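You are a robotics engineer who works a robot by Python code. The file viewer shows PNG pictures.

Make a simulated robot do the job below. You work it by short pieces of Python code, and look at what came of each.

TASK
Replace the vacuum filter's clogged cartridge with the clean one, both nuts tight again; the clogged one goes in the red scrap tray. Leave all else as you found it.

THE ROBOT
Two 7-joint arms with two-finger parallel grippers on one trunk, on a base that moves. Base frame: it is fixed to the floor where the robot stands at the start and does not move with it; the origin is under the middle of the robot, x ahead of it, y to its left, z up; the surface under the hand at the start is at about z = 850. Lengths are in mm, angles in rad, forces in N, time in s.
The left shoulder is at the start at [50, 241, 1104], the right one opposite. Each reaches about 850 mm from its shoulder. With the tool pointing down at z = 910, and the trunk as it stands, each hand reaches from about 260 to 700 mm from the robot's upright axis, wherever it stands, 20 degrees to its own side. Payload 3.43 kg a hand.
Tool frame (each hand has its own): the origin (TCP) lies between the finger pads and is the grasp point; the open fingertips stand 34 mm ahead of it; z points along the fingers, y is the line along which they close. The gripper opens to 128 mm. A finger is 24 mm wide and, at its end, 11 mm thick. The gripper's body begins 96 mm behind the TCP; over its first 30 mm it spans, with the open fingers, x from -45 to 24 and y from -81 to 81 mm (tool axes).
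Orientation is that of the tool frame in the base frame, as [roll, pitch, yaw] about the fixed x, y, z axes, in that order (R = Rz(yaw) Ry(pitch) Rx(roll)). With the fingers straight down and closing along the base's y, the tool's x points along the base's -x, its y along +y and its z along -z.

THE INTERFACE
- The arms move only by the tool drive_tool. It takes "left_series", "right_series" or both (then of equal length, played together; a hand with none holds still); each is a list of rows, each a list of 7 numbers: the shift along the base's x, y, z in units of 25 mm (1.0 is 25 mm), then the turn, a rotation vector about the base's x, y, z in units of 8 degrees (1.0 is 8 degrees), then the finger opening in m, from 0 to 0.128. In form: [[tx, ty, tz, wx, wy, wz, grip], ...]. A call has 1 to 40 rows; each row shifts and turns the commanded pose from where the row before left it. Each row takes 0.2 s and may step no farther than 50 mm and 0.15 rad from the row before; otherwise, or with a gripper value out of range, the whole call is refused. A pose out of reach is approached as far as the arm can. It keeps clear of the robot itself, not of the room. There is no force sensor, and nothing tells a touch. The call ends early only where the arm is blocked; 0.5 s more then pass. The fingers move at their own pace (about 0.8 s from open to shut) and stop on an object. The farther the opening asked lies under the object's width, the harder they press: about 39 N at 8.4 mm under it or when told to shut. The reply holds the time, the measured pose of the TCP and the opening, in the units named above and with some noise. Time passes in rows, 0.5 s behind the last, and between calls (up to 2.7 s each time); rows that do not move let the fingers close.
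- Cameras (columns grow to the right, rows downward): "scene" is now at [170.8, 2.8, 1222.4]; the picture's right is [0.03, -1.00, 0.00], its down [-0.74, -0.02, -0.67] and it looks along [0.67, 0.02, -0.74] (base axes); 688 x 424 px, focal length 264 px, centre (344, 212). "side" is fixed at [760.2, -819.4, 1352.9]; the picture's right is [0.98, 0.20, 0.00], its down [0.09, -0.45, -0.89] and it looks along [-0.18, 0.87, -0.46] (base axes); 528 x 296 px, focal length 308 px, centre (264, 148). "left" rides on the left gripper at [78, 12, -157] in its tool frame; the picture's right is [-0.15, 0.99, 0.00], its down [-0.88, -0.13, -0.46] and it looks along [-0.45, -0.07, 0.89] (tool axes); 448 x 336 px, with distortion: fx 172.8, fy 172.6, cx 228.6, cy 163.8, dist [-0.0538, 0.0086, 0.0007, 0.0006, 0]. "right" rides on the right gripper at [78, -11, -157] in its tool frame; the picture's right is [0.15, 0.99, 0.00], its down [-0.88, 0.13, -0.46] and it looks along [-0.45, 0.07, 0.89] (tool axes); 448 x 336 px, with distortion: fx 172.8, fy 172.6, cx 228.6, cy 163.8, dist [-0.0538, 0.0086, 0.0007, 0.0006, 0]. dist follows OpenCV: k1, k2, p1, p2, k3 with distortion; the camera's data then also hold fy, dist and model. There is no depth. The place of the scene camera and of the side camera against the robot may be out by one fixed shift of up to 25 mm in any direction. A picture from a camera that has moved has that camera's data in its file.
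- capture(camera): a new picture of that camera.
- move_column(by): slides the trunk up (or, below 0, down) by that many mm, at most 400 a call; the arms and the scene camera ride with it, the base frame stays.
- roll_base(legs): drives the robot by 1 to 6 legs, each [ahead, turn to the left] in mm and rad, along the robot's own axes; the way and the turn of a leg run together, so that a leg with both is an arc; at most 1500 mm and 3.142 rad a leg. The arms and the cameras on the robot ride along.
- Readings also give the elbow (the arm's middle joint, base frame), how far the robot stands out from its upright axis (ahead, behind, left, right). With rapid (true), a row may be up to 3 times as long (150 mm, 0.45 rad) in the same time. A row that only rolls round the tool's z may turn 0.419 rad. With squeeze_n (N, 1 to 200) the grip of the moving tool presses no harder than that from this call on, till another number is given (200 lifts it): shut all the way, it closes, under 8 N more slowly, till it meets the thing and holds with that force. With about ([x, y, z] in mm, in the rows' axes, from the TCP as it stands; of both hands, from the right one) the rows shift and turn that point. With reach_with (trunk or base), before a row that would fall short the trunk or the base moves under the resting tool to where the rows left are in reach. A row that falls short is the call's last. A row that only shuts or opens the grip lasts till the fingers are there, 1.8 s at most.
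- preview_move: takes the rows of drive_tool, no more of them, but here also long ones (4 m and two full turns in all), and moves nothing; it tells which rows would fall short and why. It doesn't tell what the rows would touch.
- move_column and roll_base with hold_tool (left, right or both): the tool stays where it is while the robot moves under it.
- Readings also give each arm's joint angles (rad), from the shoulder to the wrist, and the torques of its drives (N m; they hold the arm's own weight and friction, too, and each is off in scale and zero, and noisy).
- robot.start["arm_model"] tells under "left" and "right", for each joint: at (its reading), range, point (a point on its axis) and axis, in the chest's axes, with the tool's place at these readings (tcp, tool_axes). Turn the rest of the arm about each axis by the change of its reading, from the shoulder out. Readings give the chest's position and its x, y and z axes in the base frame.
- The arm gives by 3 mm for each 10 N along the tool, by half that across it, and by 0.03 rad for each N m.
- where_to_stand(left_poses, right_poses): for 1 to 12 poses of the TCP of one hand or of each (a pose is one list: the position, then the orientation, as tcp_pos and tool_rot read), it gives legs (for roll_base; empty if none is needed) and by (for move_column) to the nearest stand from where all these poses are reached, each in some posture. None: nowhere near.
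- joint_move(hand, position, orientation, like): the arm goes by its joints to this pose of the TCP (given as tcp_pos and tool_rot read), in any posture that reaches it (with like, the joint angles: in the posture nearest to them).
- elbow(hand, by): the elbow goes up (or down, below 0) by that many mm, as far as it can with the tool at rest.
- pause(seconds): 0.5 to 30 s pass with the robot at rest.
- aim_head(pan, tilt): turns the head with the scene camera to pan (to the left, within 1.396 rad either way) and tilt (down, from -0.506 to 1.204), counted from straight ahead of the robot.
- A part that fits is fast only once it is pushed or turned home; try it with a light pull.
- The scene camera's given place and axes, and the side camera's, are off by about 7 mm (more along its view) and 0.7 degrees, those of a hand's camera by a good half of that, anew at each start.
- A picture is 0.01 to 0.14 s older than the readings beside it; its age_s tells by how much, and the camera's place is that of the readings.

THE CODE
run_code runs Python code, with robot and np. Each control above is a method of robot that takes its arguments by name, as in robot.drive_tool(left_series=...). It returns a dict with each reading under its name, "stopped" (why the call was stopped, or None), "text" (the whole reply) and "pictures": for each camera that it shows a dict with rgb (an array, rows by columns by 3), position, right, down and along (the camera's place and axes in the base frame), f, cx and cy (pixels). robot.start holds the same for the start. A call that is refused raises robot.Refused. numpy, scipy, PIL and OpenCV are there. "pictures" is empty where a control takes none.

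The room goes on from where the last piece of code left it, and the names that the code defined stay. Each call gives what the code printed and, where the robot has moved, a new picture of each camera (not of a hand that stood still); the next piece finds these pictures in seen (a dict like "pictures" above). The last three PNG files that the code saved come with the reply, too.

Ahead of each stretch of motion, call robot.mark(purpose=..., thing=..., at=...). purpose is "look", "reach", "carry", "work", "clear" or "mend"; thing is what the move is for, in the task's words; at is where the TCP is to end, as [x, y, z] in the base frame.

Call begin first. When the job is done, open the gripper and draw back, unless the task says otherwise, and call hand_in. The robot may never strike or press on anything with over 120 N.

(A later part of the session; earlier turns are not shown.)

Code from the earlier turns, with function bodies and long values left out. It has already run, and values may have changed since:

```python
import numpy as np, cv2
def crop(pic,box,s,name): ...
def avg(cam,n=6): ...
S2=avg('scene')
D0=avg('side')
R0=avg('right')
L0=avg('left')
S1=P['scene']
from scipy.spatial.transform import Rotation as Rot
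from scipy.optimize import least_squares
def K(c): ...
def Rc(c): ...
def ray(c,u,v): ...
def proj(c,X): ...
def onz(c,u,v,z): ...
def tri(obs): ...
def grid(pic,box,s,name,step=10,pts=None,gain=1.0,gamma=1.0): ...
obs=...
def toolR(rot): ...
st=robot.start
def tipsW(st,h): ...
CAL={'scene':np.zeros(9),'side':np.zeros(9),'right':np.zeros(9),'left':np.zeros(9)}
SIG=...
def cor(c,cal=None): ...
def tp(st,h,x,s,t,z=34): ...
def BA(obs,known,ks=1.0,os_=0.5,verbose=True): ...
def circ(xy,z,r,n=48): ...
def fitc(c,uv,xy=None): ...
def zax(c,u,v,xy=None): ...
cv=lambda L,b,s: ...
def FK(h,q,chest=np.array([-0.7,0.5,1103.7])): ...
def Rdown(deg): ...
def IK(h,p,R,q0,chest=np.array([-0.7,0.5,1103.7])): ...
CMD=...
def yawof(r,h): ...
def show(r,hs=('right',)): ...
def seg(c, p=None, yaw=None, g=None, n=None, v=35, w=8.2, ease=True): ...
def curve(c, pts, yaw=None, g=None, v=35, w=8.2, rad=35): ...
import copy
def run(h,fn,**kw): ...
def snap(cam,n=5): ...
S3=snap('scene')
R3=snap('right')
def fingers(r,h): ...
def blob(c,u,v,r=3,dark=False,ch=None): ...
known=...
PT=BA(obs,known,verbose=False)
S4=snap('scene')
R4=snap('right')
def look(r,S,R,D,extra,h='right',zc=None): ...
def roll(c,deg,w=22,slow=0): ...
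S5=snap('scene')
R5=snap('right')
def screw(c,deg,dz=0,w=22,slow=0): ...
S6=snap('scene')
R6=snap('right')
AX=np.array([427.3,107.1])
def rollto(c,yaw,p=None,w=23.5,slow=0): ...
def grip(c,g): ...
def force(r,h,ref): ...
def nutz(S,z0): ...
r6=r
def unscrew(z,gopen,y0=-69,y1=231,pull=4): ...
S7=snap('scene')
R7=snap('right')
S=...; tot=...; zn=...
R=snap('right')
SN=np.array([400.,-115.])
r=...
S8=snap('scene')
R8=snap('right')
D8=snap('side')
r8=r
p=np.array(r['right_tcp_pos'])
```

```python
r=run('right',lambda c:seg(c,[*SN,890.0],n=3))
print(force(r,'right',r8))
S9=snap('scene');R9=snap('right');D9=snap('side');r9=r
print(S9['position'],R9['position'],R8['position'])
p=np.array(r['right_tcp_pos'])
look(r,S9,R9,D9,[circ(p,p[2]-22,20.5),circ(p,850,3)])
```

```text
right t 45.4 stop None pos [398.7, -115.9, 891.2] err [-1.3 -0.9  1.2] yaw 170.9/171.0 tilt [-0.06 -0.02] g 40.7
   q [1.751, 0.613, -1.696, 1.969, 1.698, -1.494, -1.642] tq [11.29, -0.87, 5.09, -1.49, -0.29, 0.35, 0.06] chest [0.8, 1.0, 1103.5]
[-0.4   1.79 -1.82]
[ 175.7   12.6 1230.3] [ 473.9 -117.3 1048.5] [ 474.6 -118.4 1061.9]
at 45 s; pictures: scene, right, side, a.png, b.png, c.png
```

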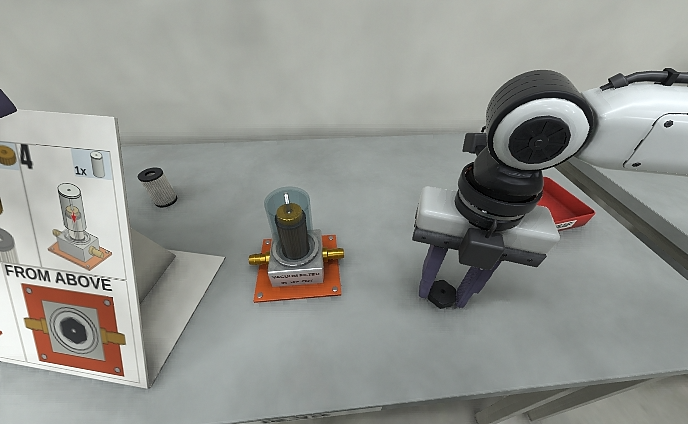

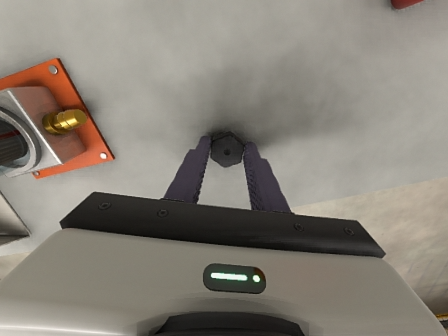

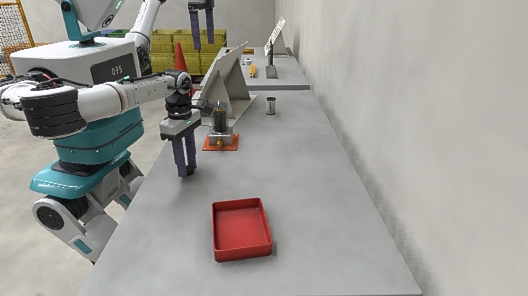

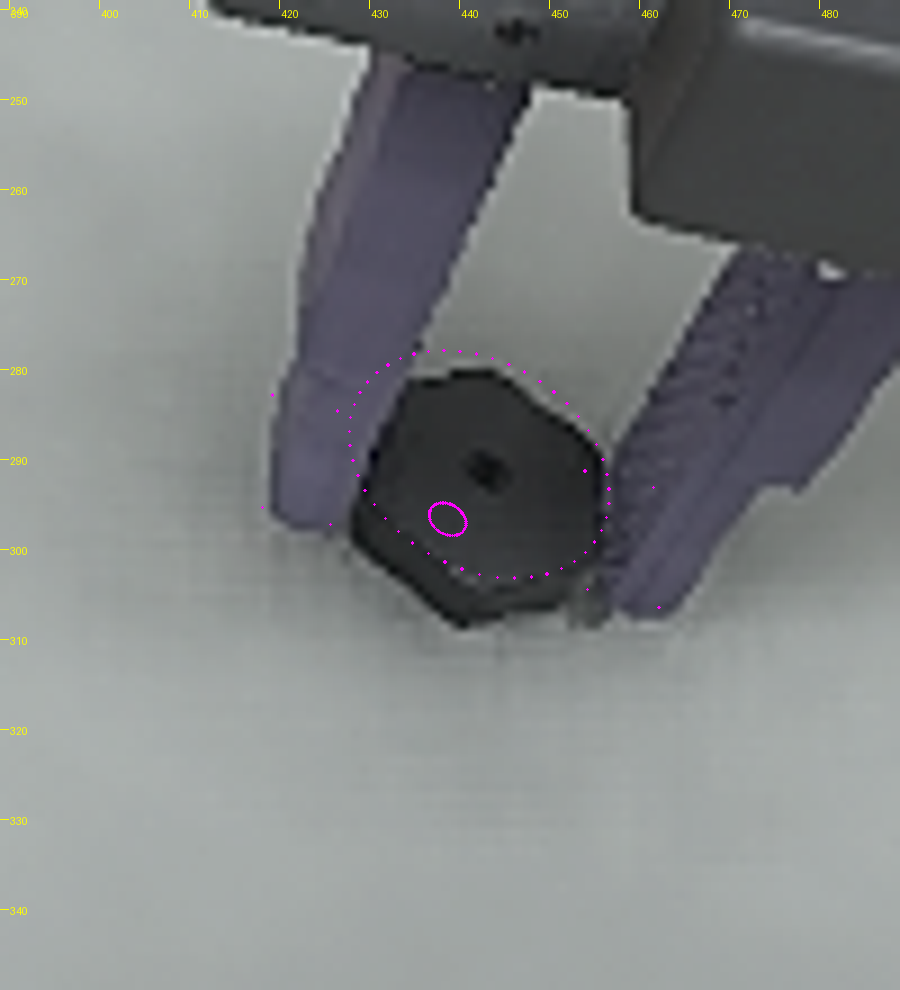

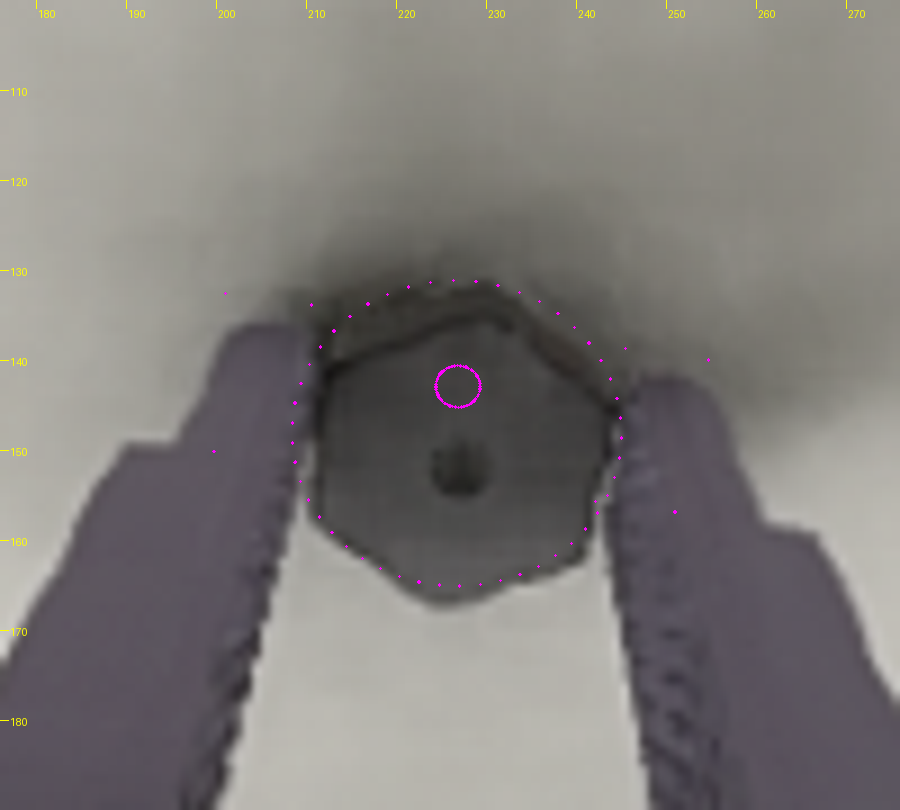

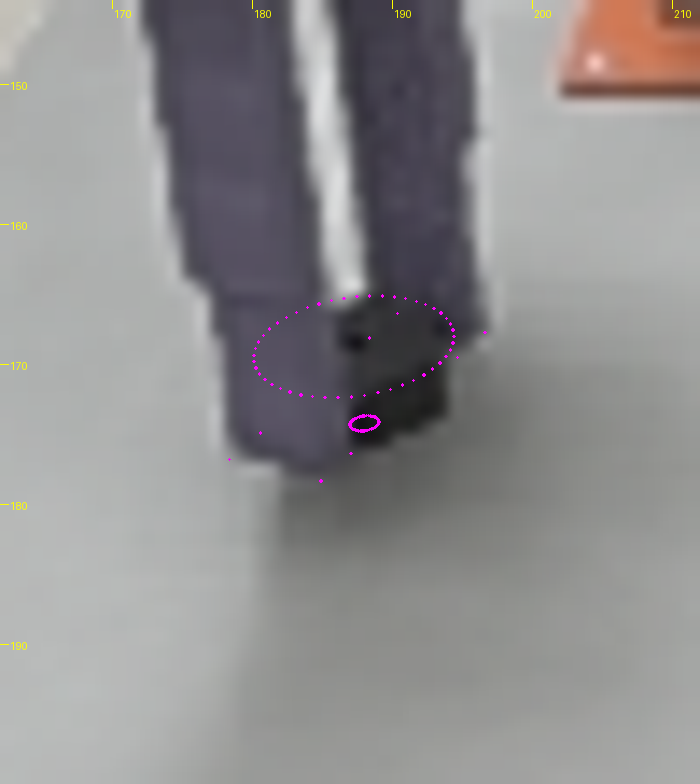

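```python
r=run('right',lambda c:seg(c,[*SN,888.5],n=1)); print(force(r,'right',r8)); r10=r
robot.mark(purpose="clear",thing="black nut",at=[400,-115,930])
r=run('right',lambda c:grip(c,0.06)+seg(c,[*SN,915],n=2,ease=False))
R10=snap('right');S10=snap('scene')
robot.mark(purpose="reach",thing="bowl",at=[427.3,107.1,995])
r=run('right',lambda c:curve(c,[[400,-105,990],[420,20,1070],[*AX,1075],[*AX,996]],yaw=110,g=0.082,v=28,rad=45))
S11=snap('scene');R11=snap('right');D11=snap('side');r11=r
look(r,S11,R11,None,[circ(AX,994,28.5),[[*AX,1005]]],zc=[*AX,985])
grid(S11,(410,260,480,325),10,'c.png',10,proj(cor(S11),circ([398.3,-116.3],869,20.5)),gamma=0.7)
```

```text
right t 45.7 stop None pos [398.8, -115.8, 890.9] err [-1.2 -0.8  2.4] yaw 170.9/171.0 tilt [-0.06 -0.02] g 40.7
   q [1.751, 0.613, -1.696, 1.969, 1.696, -1.494, -1.642] tq [10.4, -1.11, 4.48, -1.6, -0.28, 0.36, 0.07] chest [0.8, 1.0, 1103.6]
[-0.    2.29 -4.48]
right t 47.2 stop None pos [398.8, -115.0, 916.2] err [-1.2  0.   1.2] yaw 170.9/171.0 tilt [-0.06 -0.02] g 59.4
   q [1.785, 0.609, -1.658, 1.955, 1.747, -1.539, -1.648] tq [12.02, -0.37, 5.42, -1.99, -0.14, 0.21, -0.02] chest [0.8, 1.0, 1103.5]
right t 50.4 stop None pos [424.2, 106.9, 995.5] err [-3.1 -0.2 -0.5] yaw 109.8/110.0 tilt [-0.09  0.15] g 81.7
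   q [1.972, -0.138, -1.674, 1.19, 1.998, -1.578, -0.607] tq [11.98, 3.37, 4.4, -2.75, -0.29, 0.35, 0.06] chest [0.6, 0.2, 1104.6]
at 50 s; pictures: scene, right, side, a.png, b.png, c.png
```

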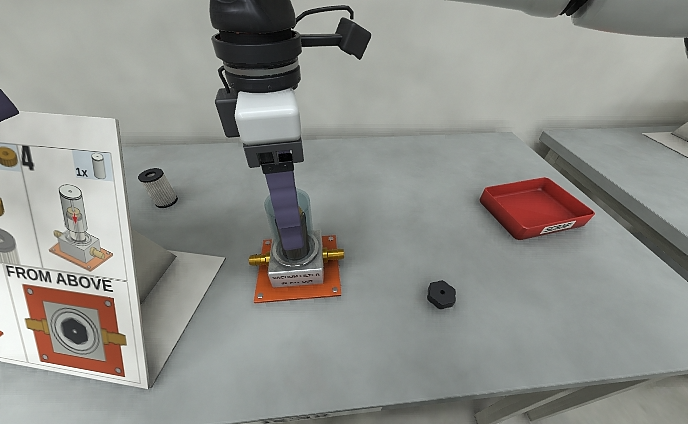

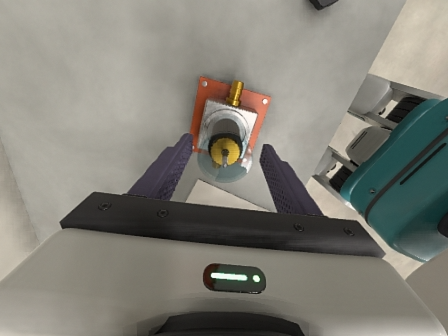

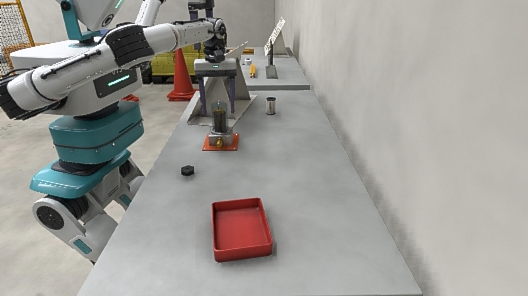

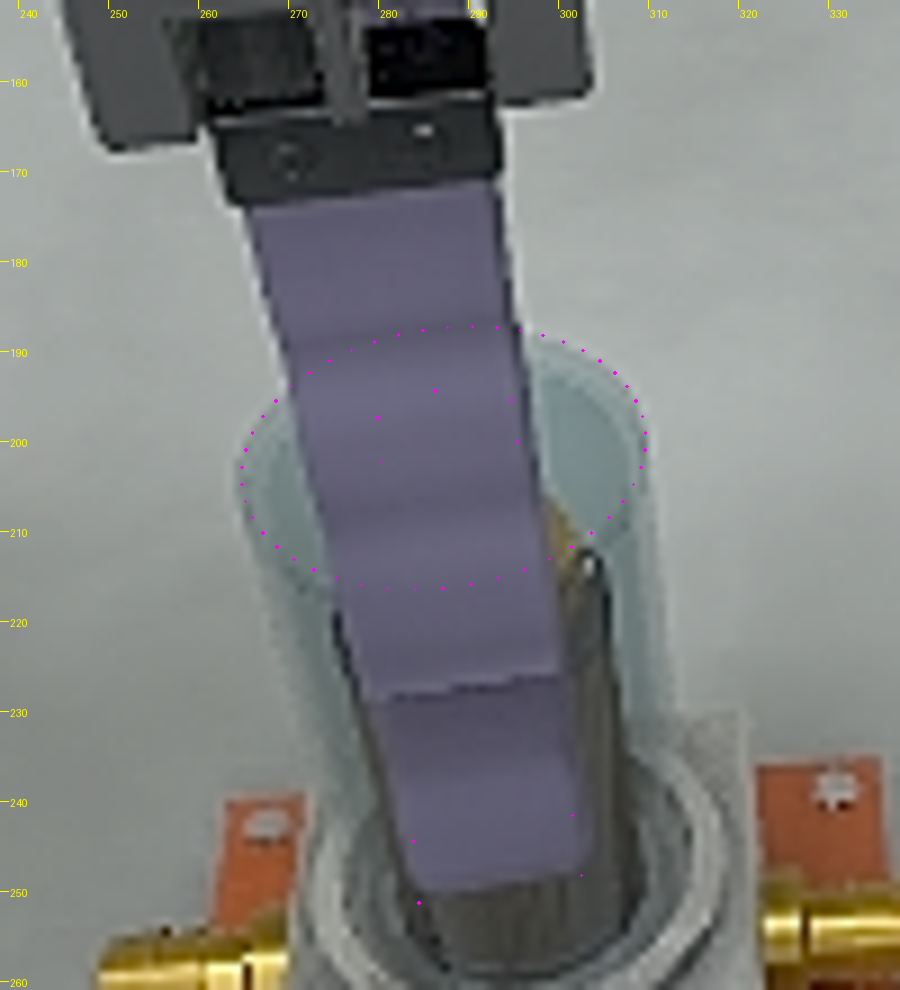

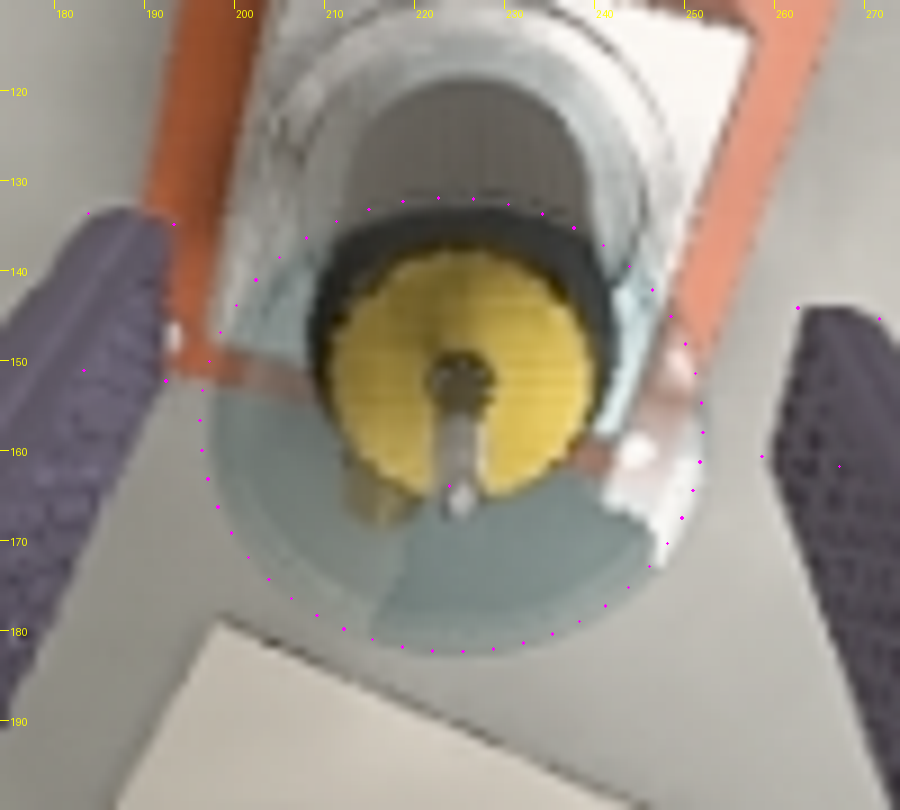

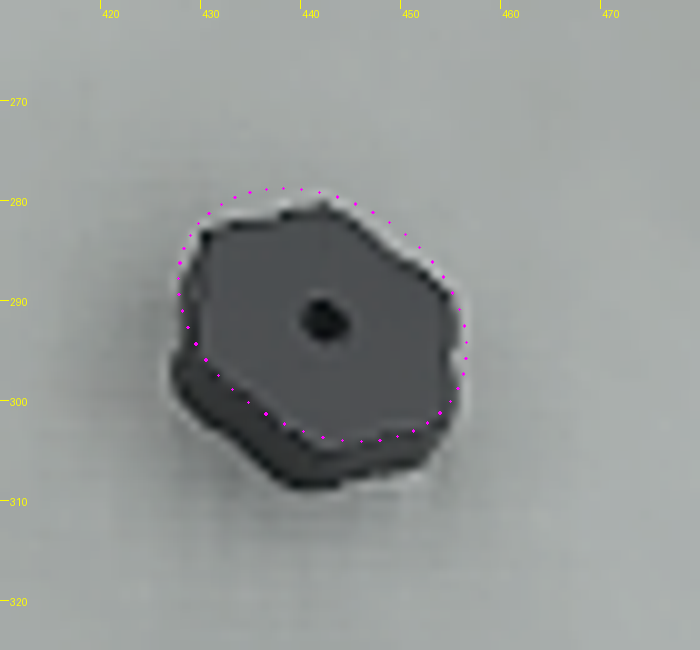

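```python
def bolt(c,X,rmm=5.6):
    cc=cor(c); u,v=proj(cc,X)[0]; H,W=c['rgb'].shape[:2]
    if not(8<u<W-8 and 8<v<H-8): return None
    E=proj(cc,np.array([X,X+[1,0,0],X+[0,1,0]])); A=np.linalg.inv((E[1:]-E[0]).T)
    a=c['rgb'].astype(np.float32); o=a[:,:,0]-a[:,:,2]
    g=np.linspace(-9,9,37); gx,gy=np.meshgrid(g,g); rr=np.hypot(gx,gy); B=(E[1:]-E[0]).T
    def patch(u,v): return cv2.remap(o,(u-.5+B[0,0]*gx+B[0,1]*gy).astype(np.float32),(v-.5+B[1,0]*gx+B[1,1]*gy).astype(np.float32),cv2.INTER_LINEAR)
    best=max(((np.percentile(p[(rr>5)&(rr<6.2)],25)-p[rr<2.5].mean(),du,dv) for du in np.arange(-3,3.1,.5) for dv in np.arange(-3,3.1,.5) for p in [patch(u+du,v+dv)]))
    u+=best[1];v+=best[2]
    if best[0]<35: return None
    for it in range(4):
        p=patch(u,v); bg=np.median(p[(rr>5)&(rr<6.2)]); lo=p[rr<2].mean(); w=np.clip((bg-p)/(bg-lo)-0.35,0,0.4)*(rr<rmm)
        d=B@[(w*gx).sum()/w.sum(),(w*gy).sum()/w.sum()]; u+=d[0];v+=d[1]
    return float(u),float(v)
HI=[R0,R3,R4,R5,R6,R7,R,R8,R9,R10,R11]; R0['st']=st
SI=[S1,S2,S3,S4,S5,S6,S7,S8,S9,S11]
O={k:[] for k in('nl','nr','fl','fr')}
for c in HI+SI:
    row=[]
    for k in O:
        b=bolt(c,PT[k])
        if b: O[k].append((c,*b)); row.append((k,np.round(proj(cor(c),PT[k])[0]-b,1).tolist()))
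    print(c['name'],row)
```

```text
right []
right [('nl', [-0.3, -0.6]), ('nr', [-0.4, -0.5]), ('fl', [-0.1, -0.5])]
right [('nl', [0.4, 0.2]), ('nr', [0.2, -0.1]), ('fl', [0.5, 0.0])]
right [('nl', [-0.3, -1.2]), ('nr', [-0.2, -1.6]), ('fr', [-0.4, -1.7])]
right [('nl', [1.1, -1.0]), ('fl', [1.1, -1.4]), ('fr', [1.4, -0.9])]
right [('nl', [0.5, -0.8]), ('fl', [0.6, -1.2]), ('fr', [0.8, -0.8])]
right [('nl', [0.6, -0.4]), ('fl', [0.4, -0.7]), ('fr', [0.7, -0.2])]
right [('nr', [-0.6, -1.1]), ('fr', [-1.7, -1.6])]
right [('nr', [-0.8, -2.7]), ('fr', [-2.4, -3.9])]
right [('nr', [-0.7, -1.1]), ('fr', [-1.7, -1.7])]
right [('nr', [-0.4, -1.2]), ('fr', [-0.8, -1.5])]
scene [('nl', [0.1, -0.3]), ('nr', [0.0, 0.0]), ('fr', [0.0, 0.2])]
scene [('nl', [0.3, -0.1]), ('nr', [-0.1, -0.3]), ('fl', [-0.1, 0.0]), ('fr', [0.1, -0.1])]
scene [('nl', [0.4, -0.6]), ('nr', [0.0, -0.2]), ('fr', [0.1, 0.0])]
scene [('nl', [0.4, -0.6]), ('nr', [0.0, -0.2]), ('fr', [0.1, 0.0])]
scene [('nl', [0.4, -0.5]), ('nr', [0.1, -0.2]), ('fl', [-0.2, -0.0]), ('fr', [0.1, 0.2])]
scene [('nl', [0.3, -0.5]), ('nr', [0.2, -0.2]), ('fr', [0.2, 0.2])]
scene [('nl', [0.3, -0.6]), ('nr', [-0.1, -0.4]), ('fr', [0.1, 0.0])]
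scene [('nl', [0.4, -0.6]), ('nr', [0.0, -0.3]), ('fl', [-0.2, 0.0]), ('fr', [0.1, 0.2])]
scene [('nl', [0.4, -0.5]), ('nr', [0.1, -0.3]), ('fl', [-0.1, -0.0]), ('fr', [0.1, 0.2])]
scene [('nl', [0.3, -0.6]), ('nr', [0.1, -0.4]), ('fr', [0.2, 0.1])]
at 50 s; pictures: none, as the robot has not moved
```

```python
CAMT={}
for h,cs in(('right',[R0,R3,R4,R5,R6,R7,R,R8,R9,R11]),):
    Ps=[];Rs=[]
    for c in cs:
        s=c['st'];Rt=toolR(s[h+'_tool_rot']); Ps.append(Rt.T@(c['position']-np.array(s[h+'_tcp_pos']))); Rs.append(Rc(c)@Rt)
    Rm=Rot.from_matrix(Rs).mean(); print(np.mean(Ps,0),np.std(Ps,0),np.degrees(np.std((Rot.from_matrix(Rs)*Rm.inv()).as_rotvec(),0)),Rm.as_matrix().round(4).tolist())
    CAMT[h]=(np.array([78.,-11.5,-157]),Rm.as_matrix())
def camtcp(c):
    t,Rr=CAMT[c['name']]; Rt=Rc(c).T@Rr; return c['position']-Rt@t,Rt
for c in [R0,R3,R4,R5,R6,R7,R,R8,R9,R11]:
    s=c['st'];f=FK('right',s['right_joint angles'],np.array(s['chest position']));p,Rt=camtcp(c)
    print(np.array(s['right_tcp_pos']),'FK',f[0]-s['right_tcp_pos'],'cam',p-s['right_tcp_pos'],'tilts',np.degrees(toolR(s['right_tool_rot'])[:2,2]),np.degrees(f[1][:2,2]),np.degrees(Rt[:2,2]),s['robot x, y, heading'])
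```

```text
[  77.41  -11.83 -156.69] [1.5  0.76 0.78] [0.09 0.06 0.08] [[0.1462, 0.9893, 0.0004], [-0.8805, 0.1303, -0.4558], [-0.451, 0.0663, 0.8901]]
[ 372.    31.5 1235.6] FK [-1.58  0.38  0.09] cam [-1.2  -0.23 -0.1 ] tilts [-0.06 -0.03] [-0.07 -0.05] [ 0.08 -0.04] [-1.8, -3.1, 0.003]
[ 425.5  108.  1066.1] FK [-0.38 -1.07  1.09] cam [ 0.27 -1.   -0.45] tilts [-0.12  0.2 ] [-0.13  0.08] [-0.12  0.14] [-1.8, -3.1, 0.003]
[ 428.7  107.  1035.5] FK [-0.62  0.09  0.03] cam [-1.66  0.17 -1.31] tilts [-0.3   0.11] [-0.07  0.06] [-0.18  0.02] [-1.8, -3.1, 0.003]
[ 426.5  108.2 1036.5] FK [ 1.41  0.18 -0.05] cam [ 1.2   1.38 -0.24] tilts [ 0.09 -0.03] [ 0.11 -0.04] [ 0.01 -0.11] [-1.8, -3.1, 0.003]
[ 426.3  106.  1035.6] FK [0.7  1.03 0.62] cam [-1.45  0.73 -0.01] tilts [-0.03  0.02] [-0.01  0.  ] [-0.1   0.07] [-1.8, -3.1, 0.003]
[ 427.2  107.5 1037.2] FK [ 1.16 -1.18 -0.31] cam [-0.87 -0.15 -1.61] tilts [-0.06 -0.02] [ 0.09 -0.06] [-0.07 -0.1 ] [-1.8, -3.1, 0.003]
[ 427.1  107.2 1043.3] FK [ 0.65  0.81 -0.35] cam [-1.06  0.26 -0.57] tilts [0.48 0.35] [0.29 0.36] [0.43 0.39] [-1.8, -3.1, 0.003]
[ 397.7 -117.   903.8] FK [1.32 0.99 1.11] cam [-1.38 -0.83  0.82] tilts [ 0.11 -0.05] [0.21 0.13] [ 0.2  -0.15] [-1.8, -3.1, 0.003]
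[ 398.7 -115.9  891.2] FK [0.59 0.79 1.08] cam [-3.59 -0.57  0.28] tilts [-0.06 -0.02] [0.04 0.05] [0.02 0.03] [-1.8, -3.1, 0.003]
[424.2 106.9 995.5] FK [ 2.61 -0.79  0.13] cam [-0.05 -0.42  0.08] tilts [-0.09  0.15] [-0.03 -0.05] [-0.09  0.03] [-1.8, -3.1, 0.003]
at 50 s; pictures: none, as the robot has not moved
```

```python
def handcam(c,p,Rt,cal=None):
    h=c['name']; t,Rr=CAMT[h]; d=dict(c); d['position']=p+Rt@t; d['right'],d['down'],d['along']=Rr@Rt.T; return cor(d,cal)
def prior(c):
    h=c['name'];s=c['st'];p1,R1=camtcp(c); p2=np.array(s[h+'_tcp_pos']);R2=toolR(s[h+'_tool_rot'])
    return (p1+p2)/2,Rot.from_matrix([R1,R2]).mean().as_matrix()
RF=R  # freed nut picture
HI=[R0,R3,R4,R5,R6,R7,RF,R8,R9,R11]
OB={k:[o for o in O[k] if o[0] is not R10]+[o for o in obs[k] if o[0] is D0 or o[0] is R0] for k in O}
OB['nut']=[o for o in obs['nut']]+[(R4,*blob(R4,226.9,151.7,4,True))]
for nm,Rr,Sx in(('n5',R5,S5),('n6',R6,S6),('n7',R7,S7),('nf',RF,S)):
    OB[nm]=[(Rr,*blob(Rr,227,152,4,True)),(Sx,*nutz(Sx,1019.6 if nm=='nf' else 1015)[1])]
OB['tip']=[(R11,225.2,165.3),(S8,285.9,193.4)]
OB['brass']=[(R11,225.0,152.3),(S8,289.0,210.6),(S2,495.4,278.3)]
for k in('clean','boardTR','boardBR','boardback'): OB[k]=[o for o in obs[k] if o[0] is not L0]
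OB['clean']=OB['clean']+[(R3,426.7,58.0),(S3,150.2,173.9)]
OB['nuttab']=[(S11,*blob(S11,442.5,292,3,True)),(R9,*blob(R9,227,152,4,True))]
axis_pts=['nut','n5','n6','n7','nf','tip','brass']
def BA2():
    names=list(OB); cams=['scene','side','right']; pri=[prior(c) for c in HI]; idx={id(c):i for i,c in enumerate(HI)}
    x0=np.concatenate([CAL[c] for c in cams]+[np.zeros(6*len(HI))]+[tri([(cor(c),u,v) for c,u,v in OB[n]])[0] for n in names]+[AX])
    o=27+6*len(HI)
    def f(x,split=False):
        cal={c:x[9*i:9*i+9] for i,c in enumerate(cams)}; cache={}; poses={}
        for i,c in enumerate(HI):
            d=x[27+6*i:33+6*i]; poses[id(c)]=(pri[i][0]+d[:3],Rot.from_rotvec(d[3:]).as_matrix()@pri[i][1]); cache[id(c)]=handcam(c,*poses[id(c)],cal)
        def cc(c):
            if id(c) not in cache: cache[id(c)]=cor(c,cal)
            return cache[id(c)]
        r=[cal[c]/SIG[c] for c in cams]+[x[27:o]/np.tile([.6,.6,.6,.0015,.0015,.0015],len(HI))]; out={}
        for j,n in enumerate(names):
            X=x[o+3*j:o+3*j+3]; e=[proj(cc(c),X)[0]-[u,v] for c,u,v in OB[n]]; out[n]=(X,e); r+= [a/0.25 for a in e]
        for n in axis_pts: r.append((out[n][0][:2]-x[-2:])/0.15)
        B=np.array([out[k][0] for k in O]); r.append((B[:,:2].mean(0)-x[-2:])/0.3); r.append((B[:,2]-B[:,2].mean())/0.3)
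        for n,c in(('nut',R4),('n5',R5),('n6',R6),('n7',R7),('nf',RF)):
            p,Rt=poses[id(c)]; r.append([(Rt.T@(out[n][0]-p))[1]/0.4])
        ek=[proj(cc(c),X)[0]-[u,v] for c,u,v,X in known]; r+=[a/1.2 for a in ek]
        if split: return cal,out,poses,x[-2:]
        return np.concatenate(r)
    s=least_squares(f,x0,loss='soft_l1',f_scale=2.0,x_scale='jac',max_nfev=25)
    return f(s.x,True)
cal,out,poses,ax=BA2()
for k in cal: print(k,cal[k][:3],np.degrees(cal[k][3:6]),cal[k][6:])
for n in out: print(n,out[n][0],'max res',np.abs(out[n][1]).max().round(2))
print('axis',ax)
for c in HI:
    p,Rt=poses[id(c)]; print(p,p-prior(c)[0],np.degrees(Rt[:2,2]))
for n,c in(('nut',R4),('n5',R5),('n6',R6),('n7',R7),('nf',RF),('nuttab',R9)):
    p,Rt=poses[id(c)]; print(n,Rt.T@(out[n][0]-p))
```

```text
scene [-1.01  4.76 -1.51] [ 0.11 -0.21  0.53] [10.91 -7.19 -9.95]
side [ 1.15  1.33 -1.08] [0.21 0.05 0.27] [13.67 -7.32 -9.13]
right [ 2.18  1.59 -1.46] [ 0.01  0.15 -0.23] [ 0. -0.  0.]
nl [364.5  151.09 855.38] max res 0.32
nr [389.06  41.78 855.16] max res 0.24
fl [464.28 173.26 855.42] max res 0.16
fr [488.81  64.06 855.66] max res 0.25
nut [ 426.88  107.52 1014.42] max res 0.45
n5 [ 426.78  107.57 1014.75] max res 0.09
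n6 [ 426.8   107.59 1015.3 ] max res 0.11
n7 [ 426.85  107.54 1015.95] max res 0.09
nf [ 426.73  107.53 1020.21] max res 0.17
tip [ 426.67  107.5  1005.78] max res 0.32
brass [426.9  107.57 975.2 ] max res 0.33
clean [547.99 420.04 919.43] max res 0.24
boardTR [ 386.21  237.15 1113.47] max res 0.07
boardBR [235.23 239.3  854.54] max res 0.75
boardback [426.08 235.31 852.8 ] max res 0.17
nuttab [ 396.95 -116.06  869.18] max res 0.01
axis [426.8  107.55]
[ 371.93   31.49 1235.37] [ 0.53  0.1  -0.18] [0.09 0.02]
[ 425.15  106.77 1065.52] [-0.49 -0.73 -0.36] [-0.17  0.1 ]
[ 427.96  106.97 1035.02] [ 0.09 -0.12  0.18] [-0.25  0.09]
[ 427.13  108.45 1036.14] [ 0.03 -0.44 -0.24] [ 0.04 -0.07]
[ 426.2   106.55 1035.66] [0.62 0.18 0.06] [-0.02  0.06]
[ 426.82  107.38 1036.43] [ 0.05 -0.05  0.04] [-0.04 -0.05]
[ 426.44  107.18 1042.82] [-0.13 -0.15 -0.19] [0.4  0.33]
[ 396.68 -117.39  904.52] [-0.33  0.02  0.31] [ 0.16 -0.08]
[ 397.23 -116.24  891.52] [ 0.33 -0.06  0.18] [0.01 0.02]
[424.84 106.82 995.84] [0.67 0.13 0.3 ] [-0.1   0.06]
nut [ 1.05 -0.37 20.61]
n5 [ 0.92  0.1  21.39]
n6 [ 1.18 -0.16 20.36]
n7 [ 0.17 -0.09 20.48]
nf [ 0.25 -0.03 22.61]
nuttab [-0.31 -0.13 22.34]
at 50 s; pictures: none, as the robot has not moved
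```

```python
CAL.update({k:v.copy() for k,v in cal.items()}); AX=ax.copy(); PT.update({n:out[n][0] for n in out})
def locate(c,verbose=True):
    p0,R0_=prior(c); ob=[(PT[k],bolt(c,PT[k])) for k in O]; ob=[(X,b) for X,b in ob if b]
    def f(x):
        cc=handcam(c,p0+x[:3],Rot.from_rotvec(x[3:]).as_matrix()@R0_)
        return np.concatenate([x/[.6,.6,.6,.0013,.0013,.0013]]+[(proj(cc,X)[0]-b)/0.2 for X,b in ob])
    s=least_squares(f,np.zeros(6),loss='soft_l1',x_scale=[1,1,1,.002,.002,.002]); p=p0+s.x[:3];Rt=Rot.from_rotvec(s.x[3:]).as_matrix()@R0_
    if verbose: print('located',p,'prior',p0,'tilt',np.degrees(Rt[:2,2]),'bolts',len(ob),'res',np.abs(s.fun[6:]*0.2).max().round(2) if ob else None)
    return p,Rt,handcam(c,p,Rt)
r=run('right',lambda c:seg(c,[428.8,107.8,996],n=1)+grip(c,0.0),squeeze_n=25)
R12=snap('right'); r12=r; p12,Rt12,c12=locate(R12)
robot.mark(purpose="carry",thing="bowl",at=[510,-55,953])
r=run('right',lambda c:seg(c,[428.0,107.6,1016],n=3,ease=False))
print(force(r,'right',r12))
S13=snap('scene');R13=snap('right');D13=snap('side'); p13,Rt13,c13=locate(R13)
look(r,S13,R13,D13,[circ(AX,1014,28.5),[[*AX,1005.8]]],zc=[*AX,960])
```

```text
right t 52.1 stop None pos [427.8, 108.0, 997.2] err [-1.   0.2  1.2] yaw 109.8/110.0 tilt [-0.09  0.15] g 57.2
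   q [1.97, -0.147, -1.67, 1.175, 1.998, -1.581, -0.613] tq [12.58, 3.22, 4.44, -2.83, -0.22, 0.32, 0.05] chest [0.5, 0.3, 1104.6]
located [426.26 108.51 997.07] prior [426.51 108.55 996.7 ] tilt [-0.07  0.1 ] bolts 2 res 0.25
right t 53.2 stop None pos [425.0, 106.6, 1018.6] err [-3.  -1.   2.6] yaw 109.8/110.0 tilt [-0.09  0.15] g 57.1
   q [2.018, -0.152, -1.665, 1.141, 2.04, -1.613, -0.635] tq [13.0, 2.91, 4.49, -3.6, -0.18, 0.17, 0.01] chest [0.3, 0.0, 1104.1]
[0.64 0.75 0.68]
located [ 425.66  107.13 1018.49] prior [ 425.12  107.21 1018.36] tilt [-0.05  0.11] bolts 2 res 0.14
at 53 s; pictures: scene, right, side, a.png, b.png, c.png
```

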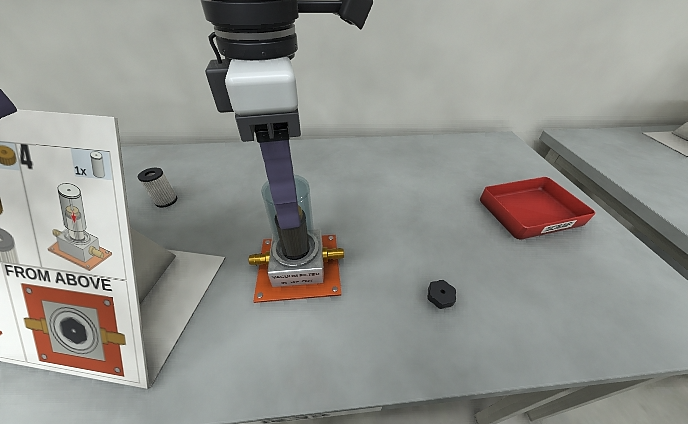

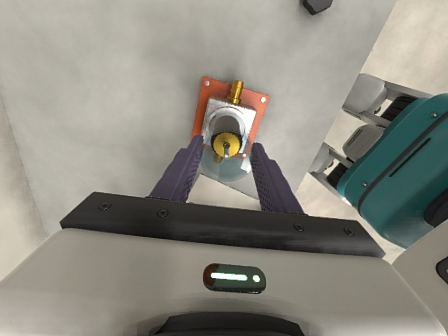

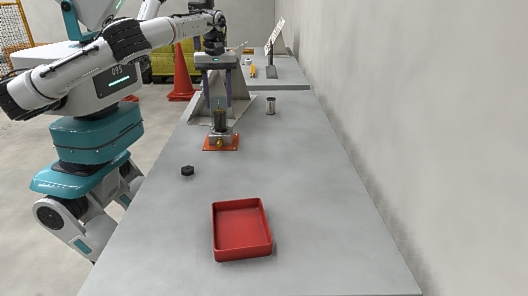

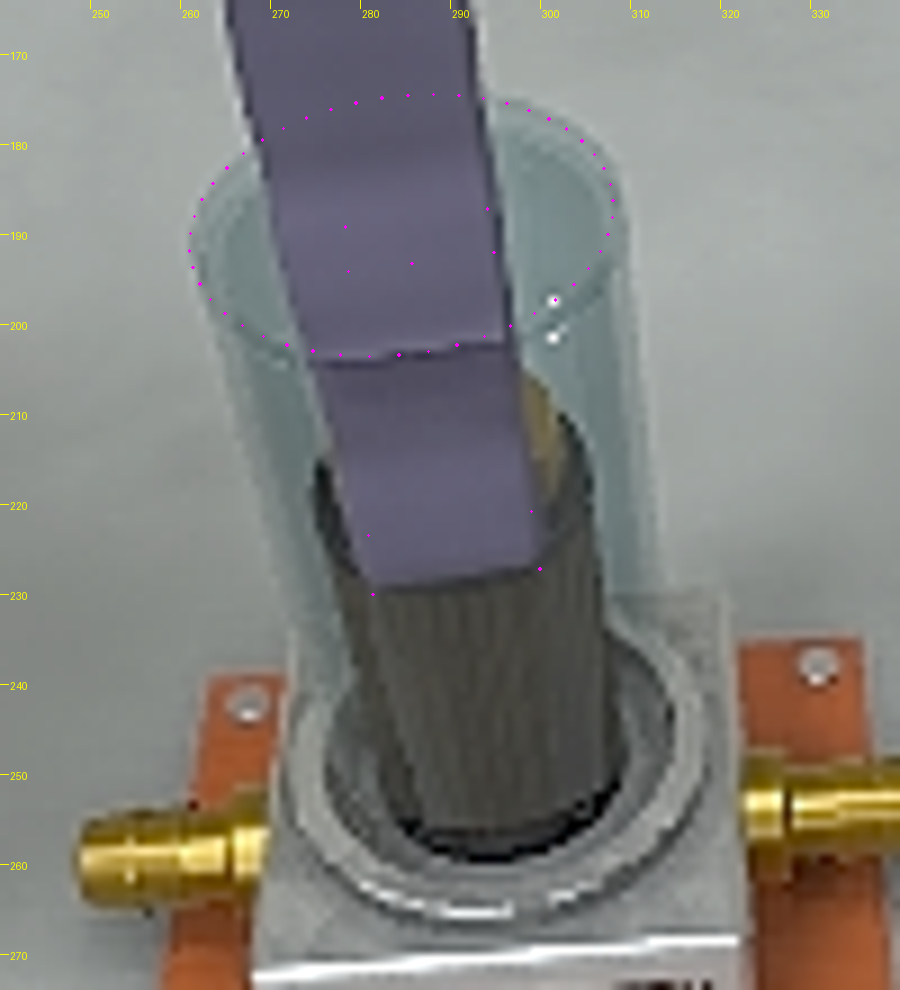

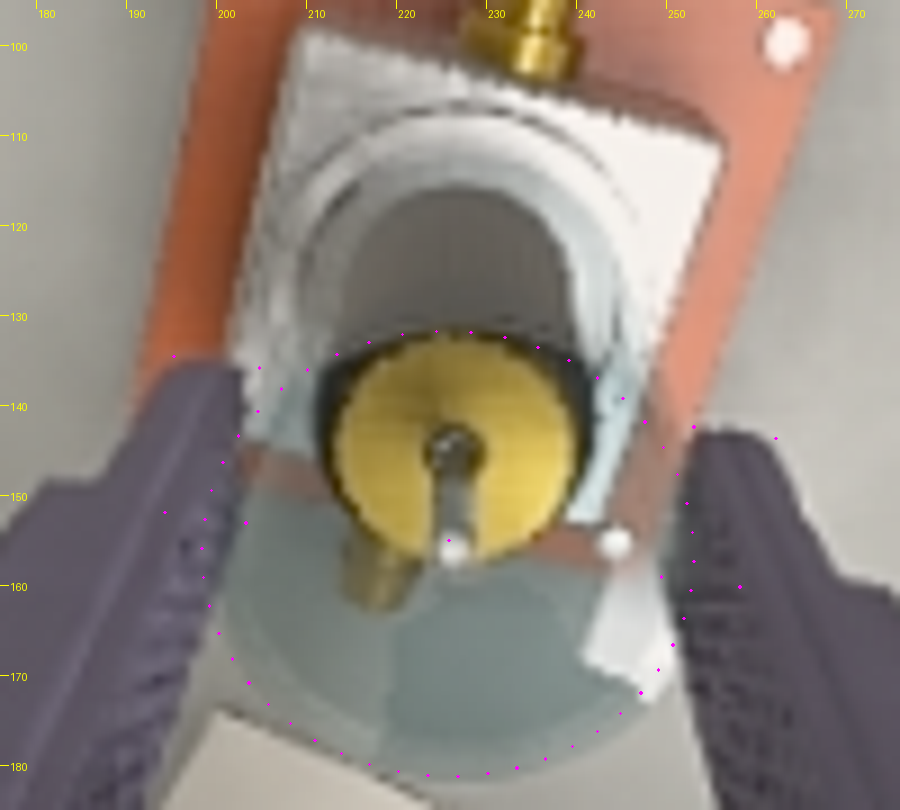

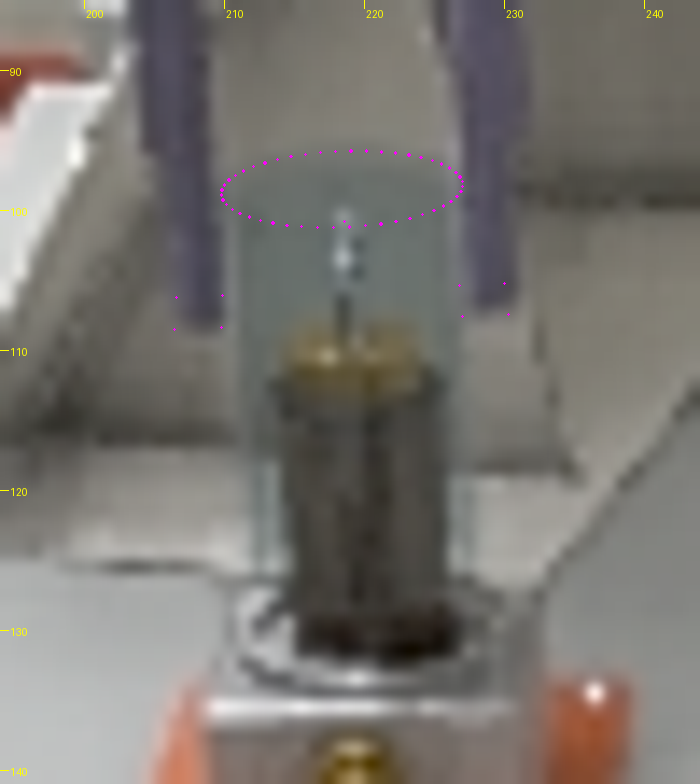

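```python
SB=np.array([505.,-55.])
r=run('right',lambda c:seg(c,[428.5,107.8,1116],n=5,ease=False)+curve(c,[[428.5,107.8,1138],[470,20,1130],[*SB,1060],[*SB,964]],yaw=60,v=28,rad=30))
S14=snap('scene');R14=snap('right');D14=snap('side');r14=r; p,Rt,c14=locate(R14)
look(r,S14,None,D14,[circ(p,p[2]-3,28.5),circ(p,p[2]-103,28.5),circ(p,849.3,3)],zc=[*p[:2],905])
grid(S14,(250,180,335,275),10,'b.png',10,proj(cor(S14),np.vstack([[[*AX,z] for z in(975.2,1005.8)],circ(AX,975.2,16),circ(AX,965,16),circ(AX,965,20),circ(AX,895,20)])),gamma=0.8)
```

```text
right t 54.6 stop None pos [427.5, 109.2, 1121.8] err [-77.5 164.2 157.8] yaw 109.2/60.0 tilt [-0.32  0.13] g 57.1
   q [2.157, -0.248, -1.562, 0.827, 2.1, -1.843, -0.754] tq [12.16, 5.16, 3.17, -3.16, -0.23, 0.33, 0.07] chest [0.3, -0.1, 1104.1]
located [ 427.13  109.34 1121.19] prior [ 427.27  109.46 1121.12] tilt [-0.28  0.09] bolts 2 res 0.08
at 55 s; pictures: scene, right, side, a.png, c.png, b.png
```

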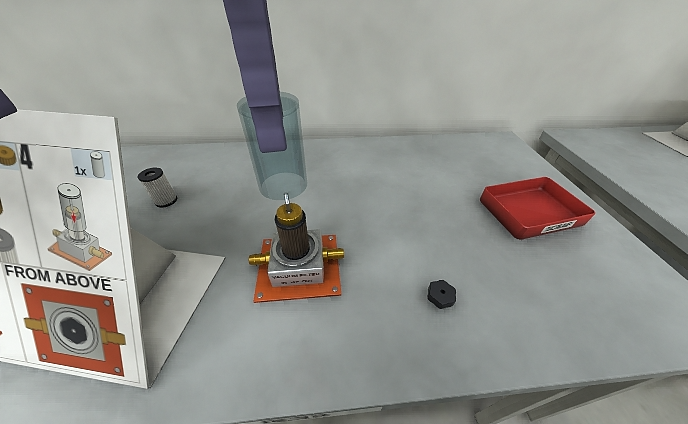

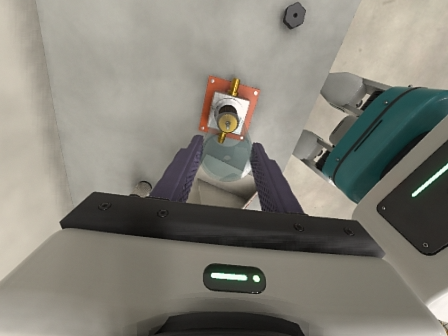

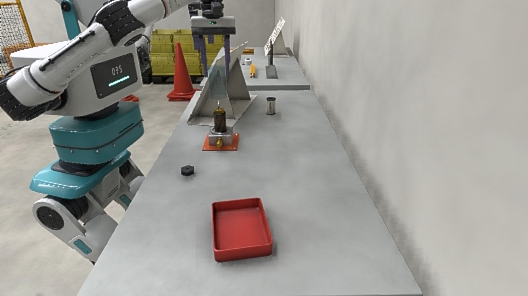

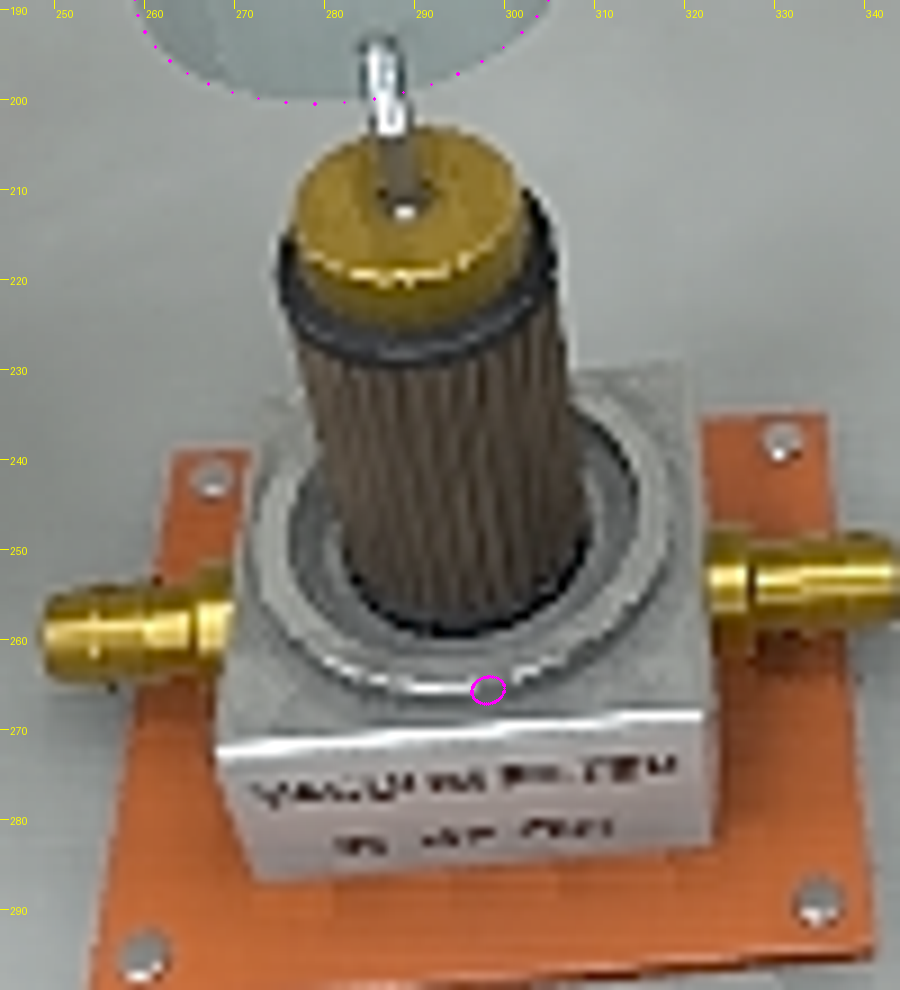

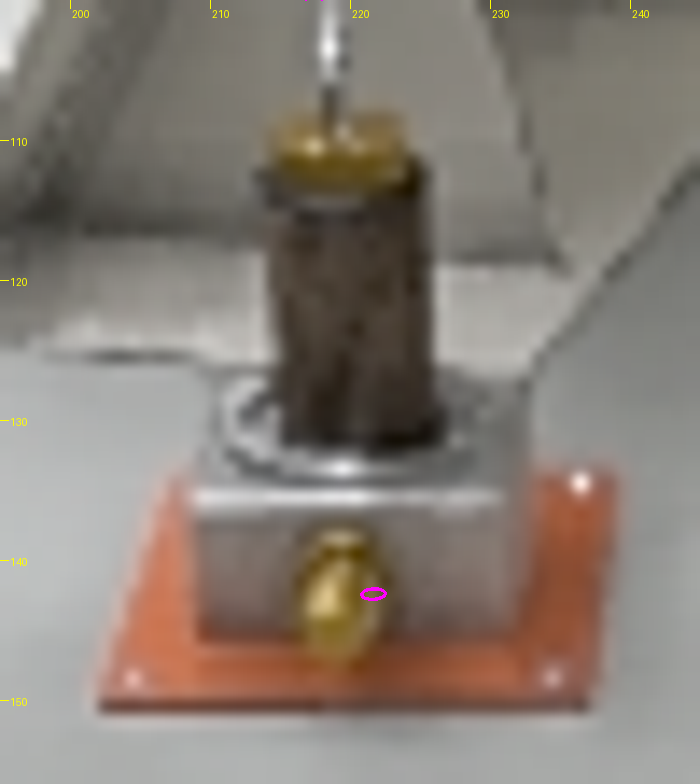

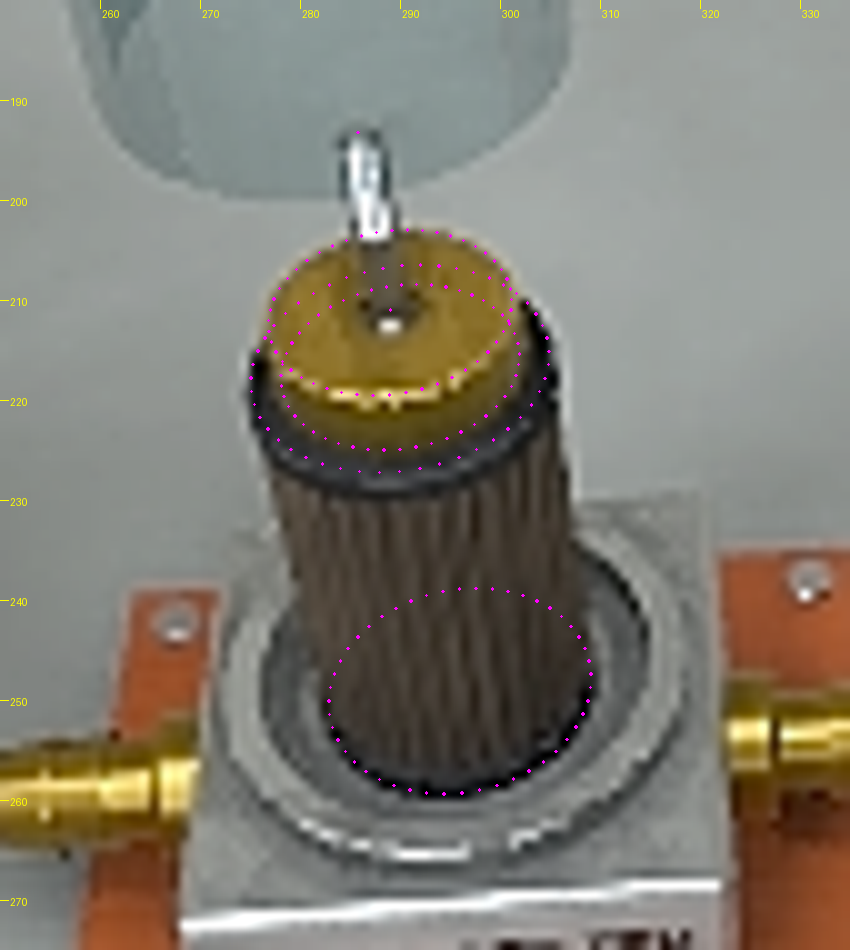

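```python
print(r['text'])
for rows in ([[0,0,0.4,0,0,0,0]],[[1.6,-3.5,0,0,0,-2,0],[1.5,-3,-2,0,0,-2,0],[0,0,-4,0,0,-2,0]]):
    print(robot.preview_move(right_series=rows)['text'])
```

```text
clock: 54.6
left_tcp_pos: [314.3, 310.0, 1179.4]
left_tool_rot: [3.14, 0.001, -3.139]
left_grip_width: 128.0
left_joint angles: [0.007, 2.344, 0.578, 1.787, 2.482, -1.812, 0.574]
left_joint torques: [4.9, 6.03, 4.17, -3.92, 0.05, -0.1, 0.12]
left_elbow: [64.4, 457.1, 1331.1]
right_tcp_pos: [427.5, 109.2, 1121.8]
right_tool_rot: [3.137, 0.004, -1.235]
right_grip_width: 57.1
right_joint angles: [2.157, -0.248, -1.562, 0.827, 2.1, -1.843, -0.754]
right_joint torques: [12.16, 5.16, 3.17, -3.16, -0.23, 0.33, 0.07]
right_elbow: [296.5, -146.5, 1269.4]
right hand out of reach, approached as far as the arm can: row 6 (row 6: the arm would meet the robot's body; short by 10.0 mm and 0.052 rad)
right joints allow a turn about the tool's z of: [0.0, -2.269]
trunk travel left (down, up): [-275.0, 126.0]
robot x, y, heading: [-1.8, -3.1, 0.003]
stands out: [497.0, 280.0, 530.0, 303.0]
chest position: [0.3, -0.1, 1104.1]
chest axes: [[1.0, 0.0, -0.0002], [0.0, 1.0, 0.0001], [0.0002, -0.0001, 1.0]]
head pan, tilt: [0.119, 0.761]
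right hand would fall short: row 1 (row 1: the arm would meet the robot's body; short by 10.0 mm and 0.0 rad; another posture of the arm reaches the last pose; with reach_with the robot looks for a place from which the rows are in reach)
every row is in reach
at 55 s; pictures: scene, side
```

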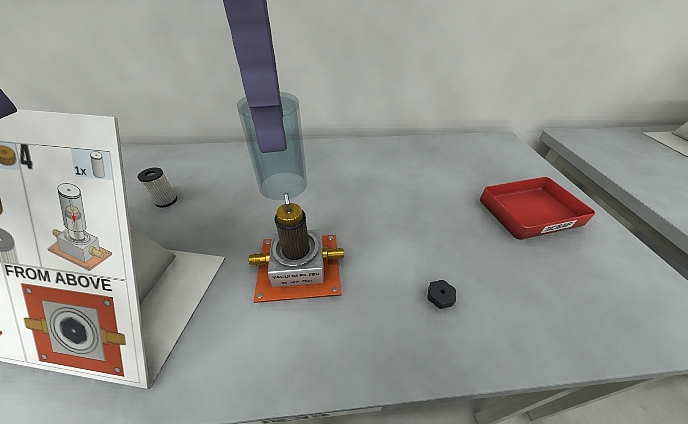

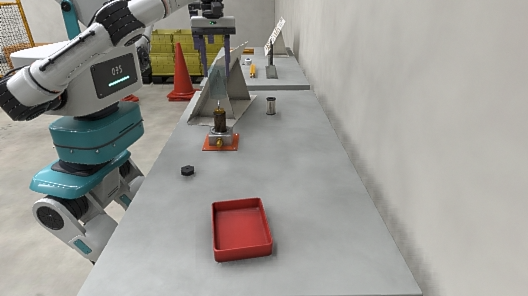

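```python
CMD['right'].update(p=np.array([427.5,109.2,1121.5]),yaw=109.2)
def run(h,fn,check=True,**kw):
    c=copy.deepcopy(CMD[h]); rows=fn(c)
    if check:
        t=robot.preview_move(**{h+'_series':rows})['text']
        if 'every row is in reach' not in t: raise RuntimeError(t)
    r=robot.drive_tool(**{h+'_series':rows},**kw); CMD[h]=c; show(r,(h,))
    for l in r['text'].split('\n'):
        if 'reach' in l or 'block' in l or 'short' in l or 'allow' in l: print('   !!',l)
    return r
robot.mark(purpose="carry",thing="bowl",at=[505,-55,953])
r=run('right',lambda c:curve(c,[[455,40,1124],[*SB,1080],[*SB,964]],yaw=60,v=26,rad=40))
S15=snap('scene');R15=snap('right');D15=snap('side');r15=r; p,Rt,c15=locate(R15)
look(r,S15,None,D15,[circ(p,p[2]-3,28.5),circ(p,p[2]-103,28.5),circ(p,849.3,3)],zc=[*p[:2],905])
```

```text
right t 57.4 stop None pos [504.3, -58.0, 961.8] err [-0.7 -3.  -2.2] yaw 59.9/60.0 tilt [ 0.17 -0.23] g 57.1
   q [1.957, 0.265, -1.845, 1.367, 1.963, -1.492, -0.014] tq [13.89, 1.07, 5.06, -3.24, -0.19, 0.18, -0.03] chest [-0.9, -0.2, 1104.4]
   !! right joints allow a turn about the tool's z of: [3.316, -2.967]
located [503.7  -57.33 961.56] prior [503.71 -57.58 961.4 ] tilt [ 0.23 -0.2 ] bolts 1 res 0.05
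at 57 s; pictures: scene, right, side, a.png, c.png
```

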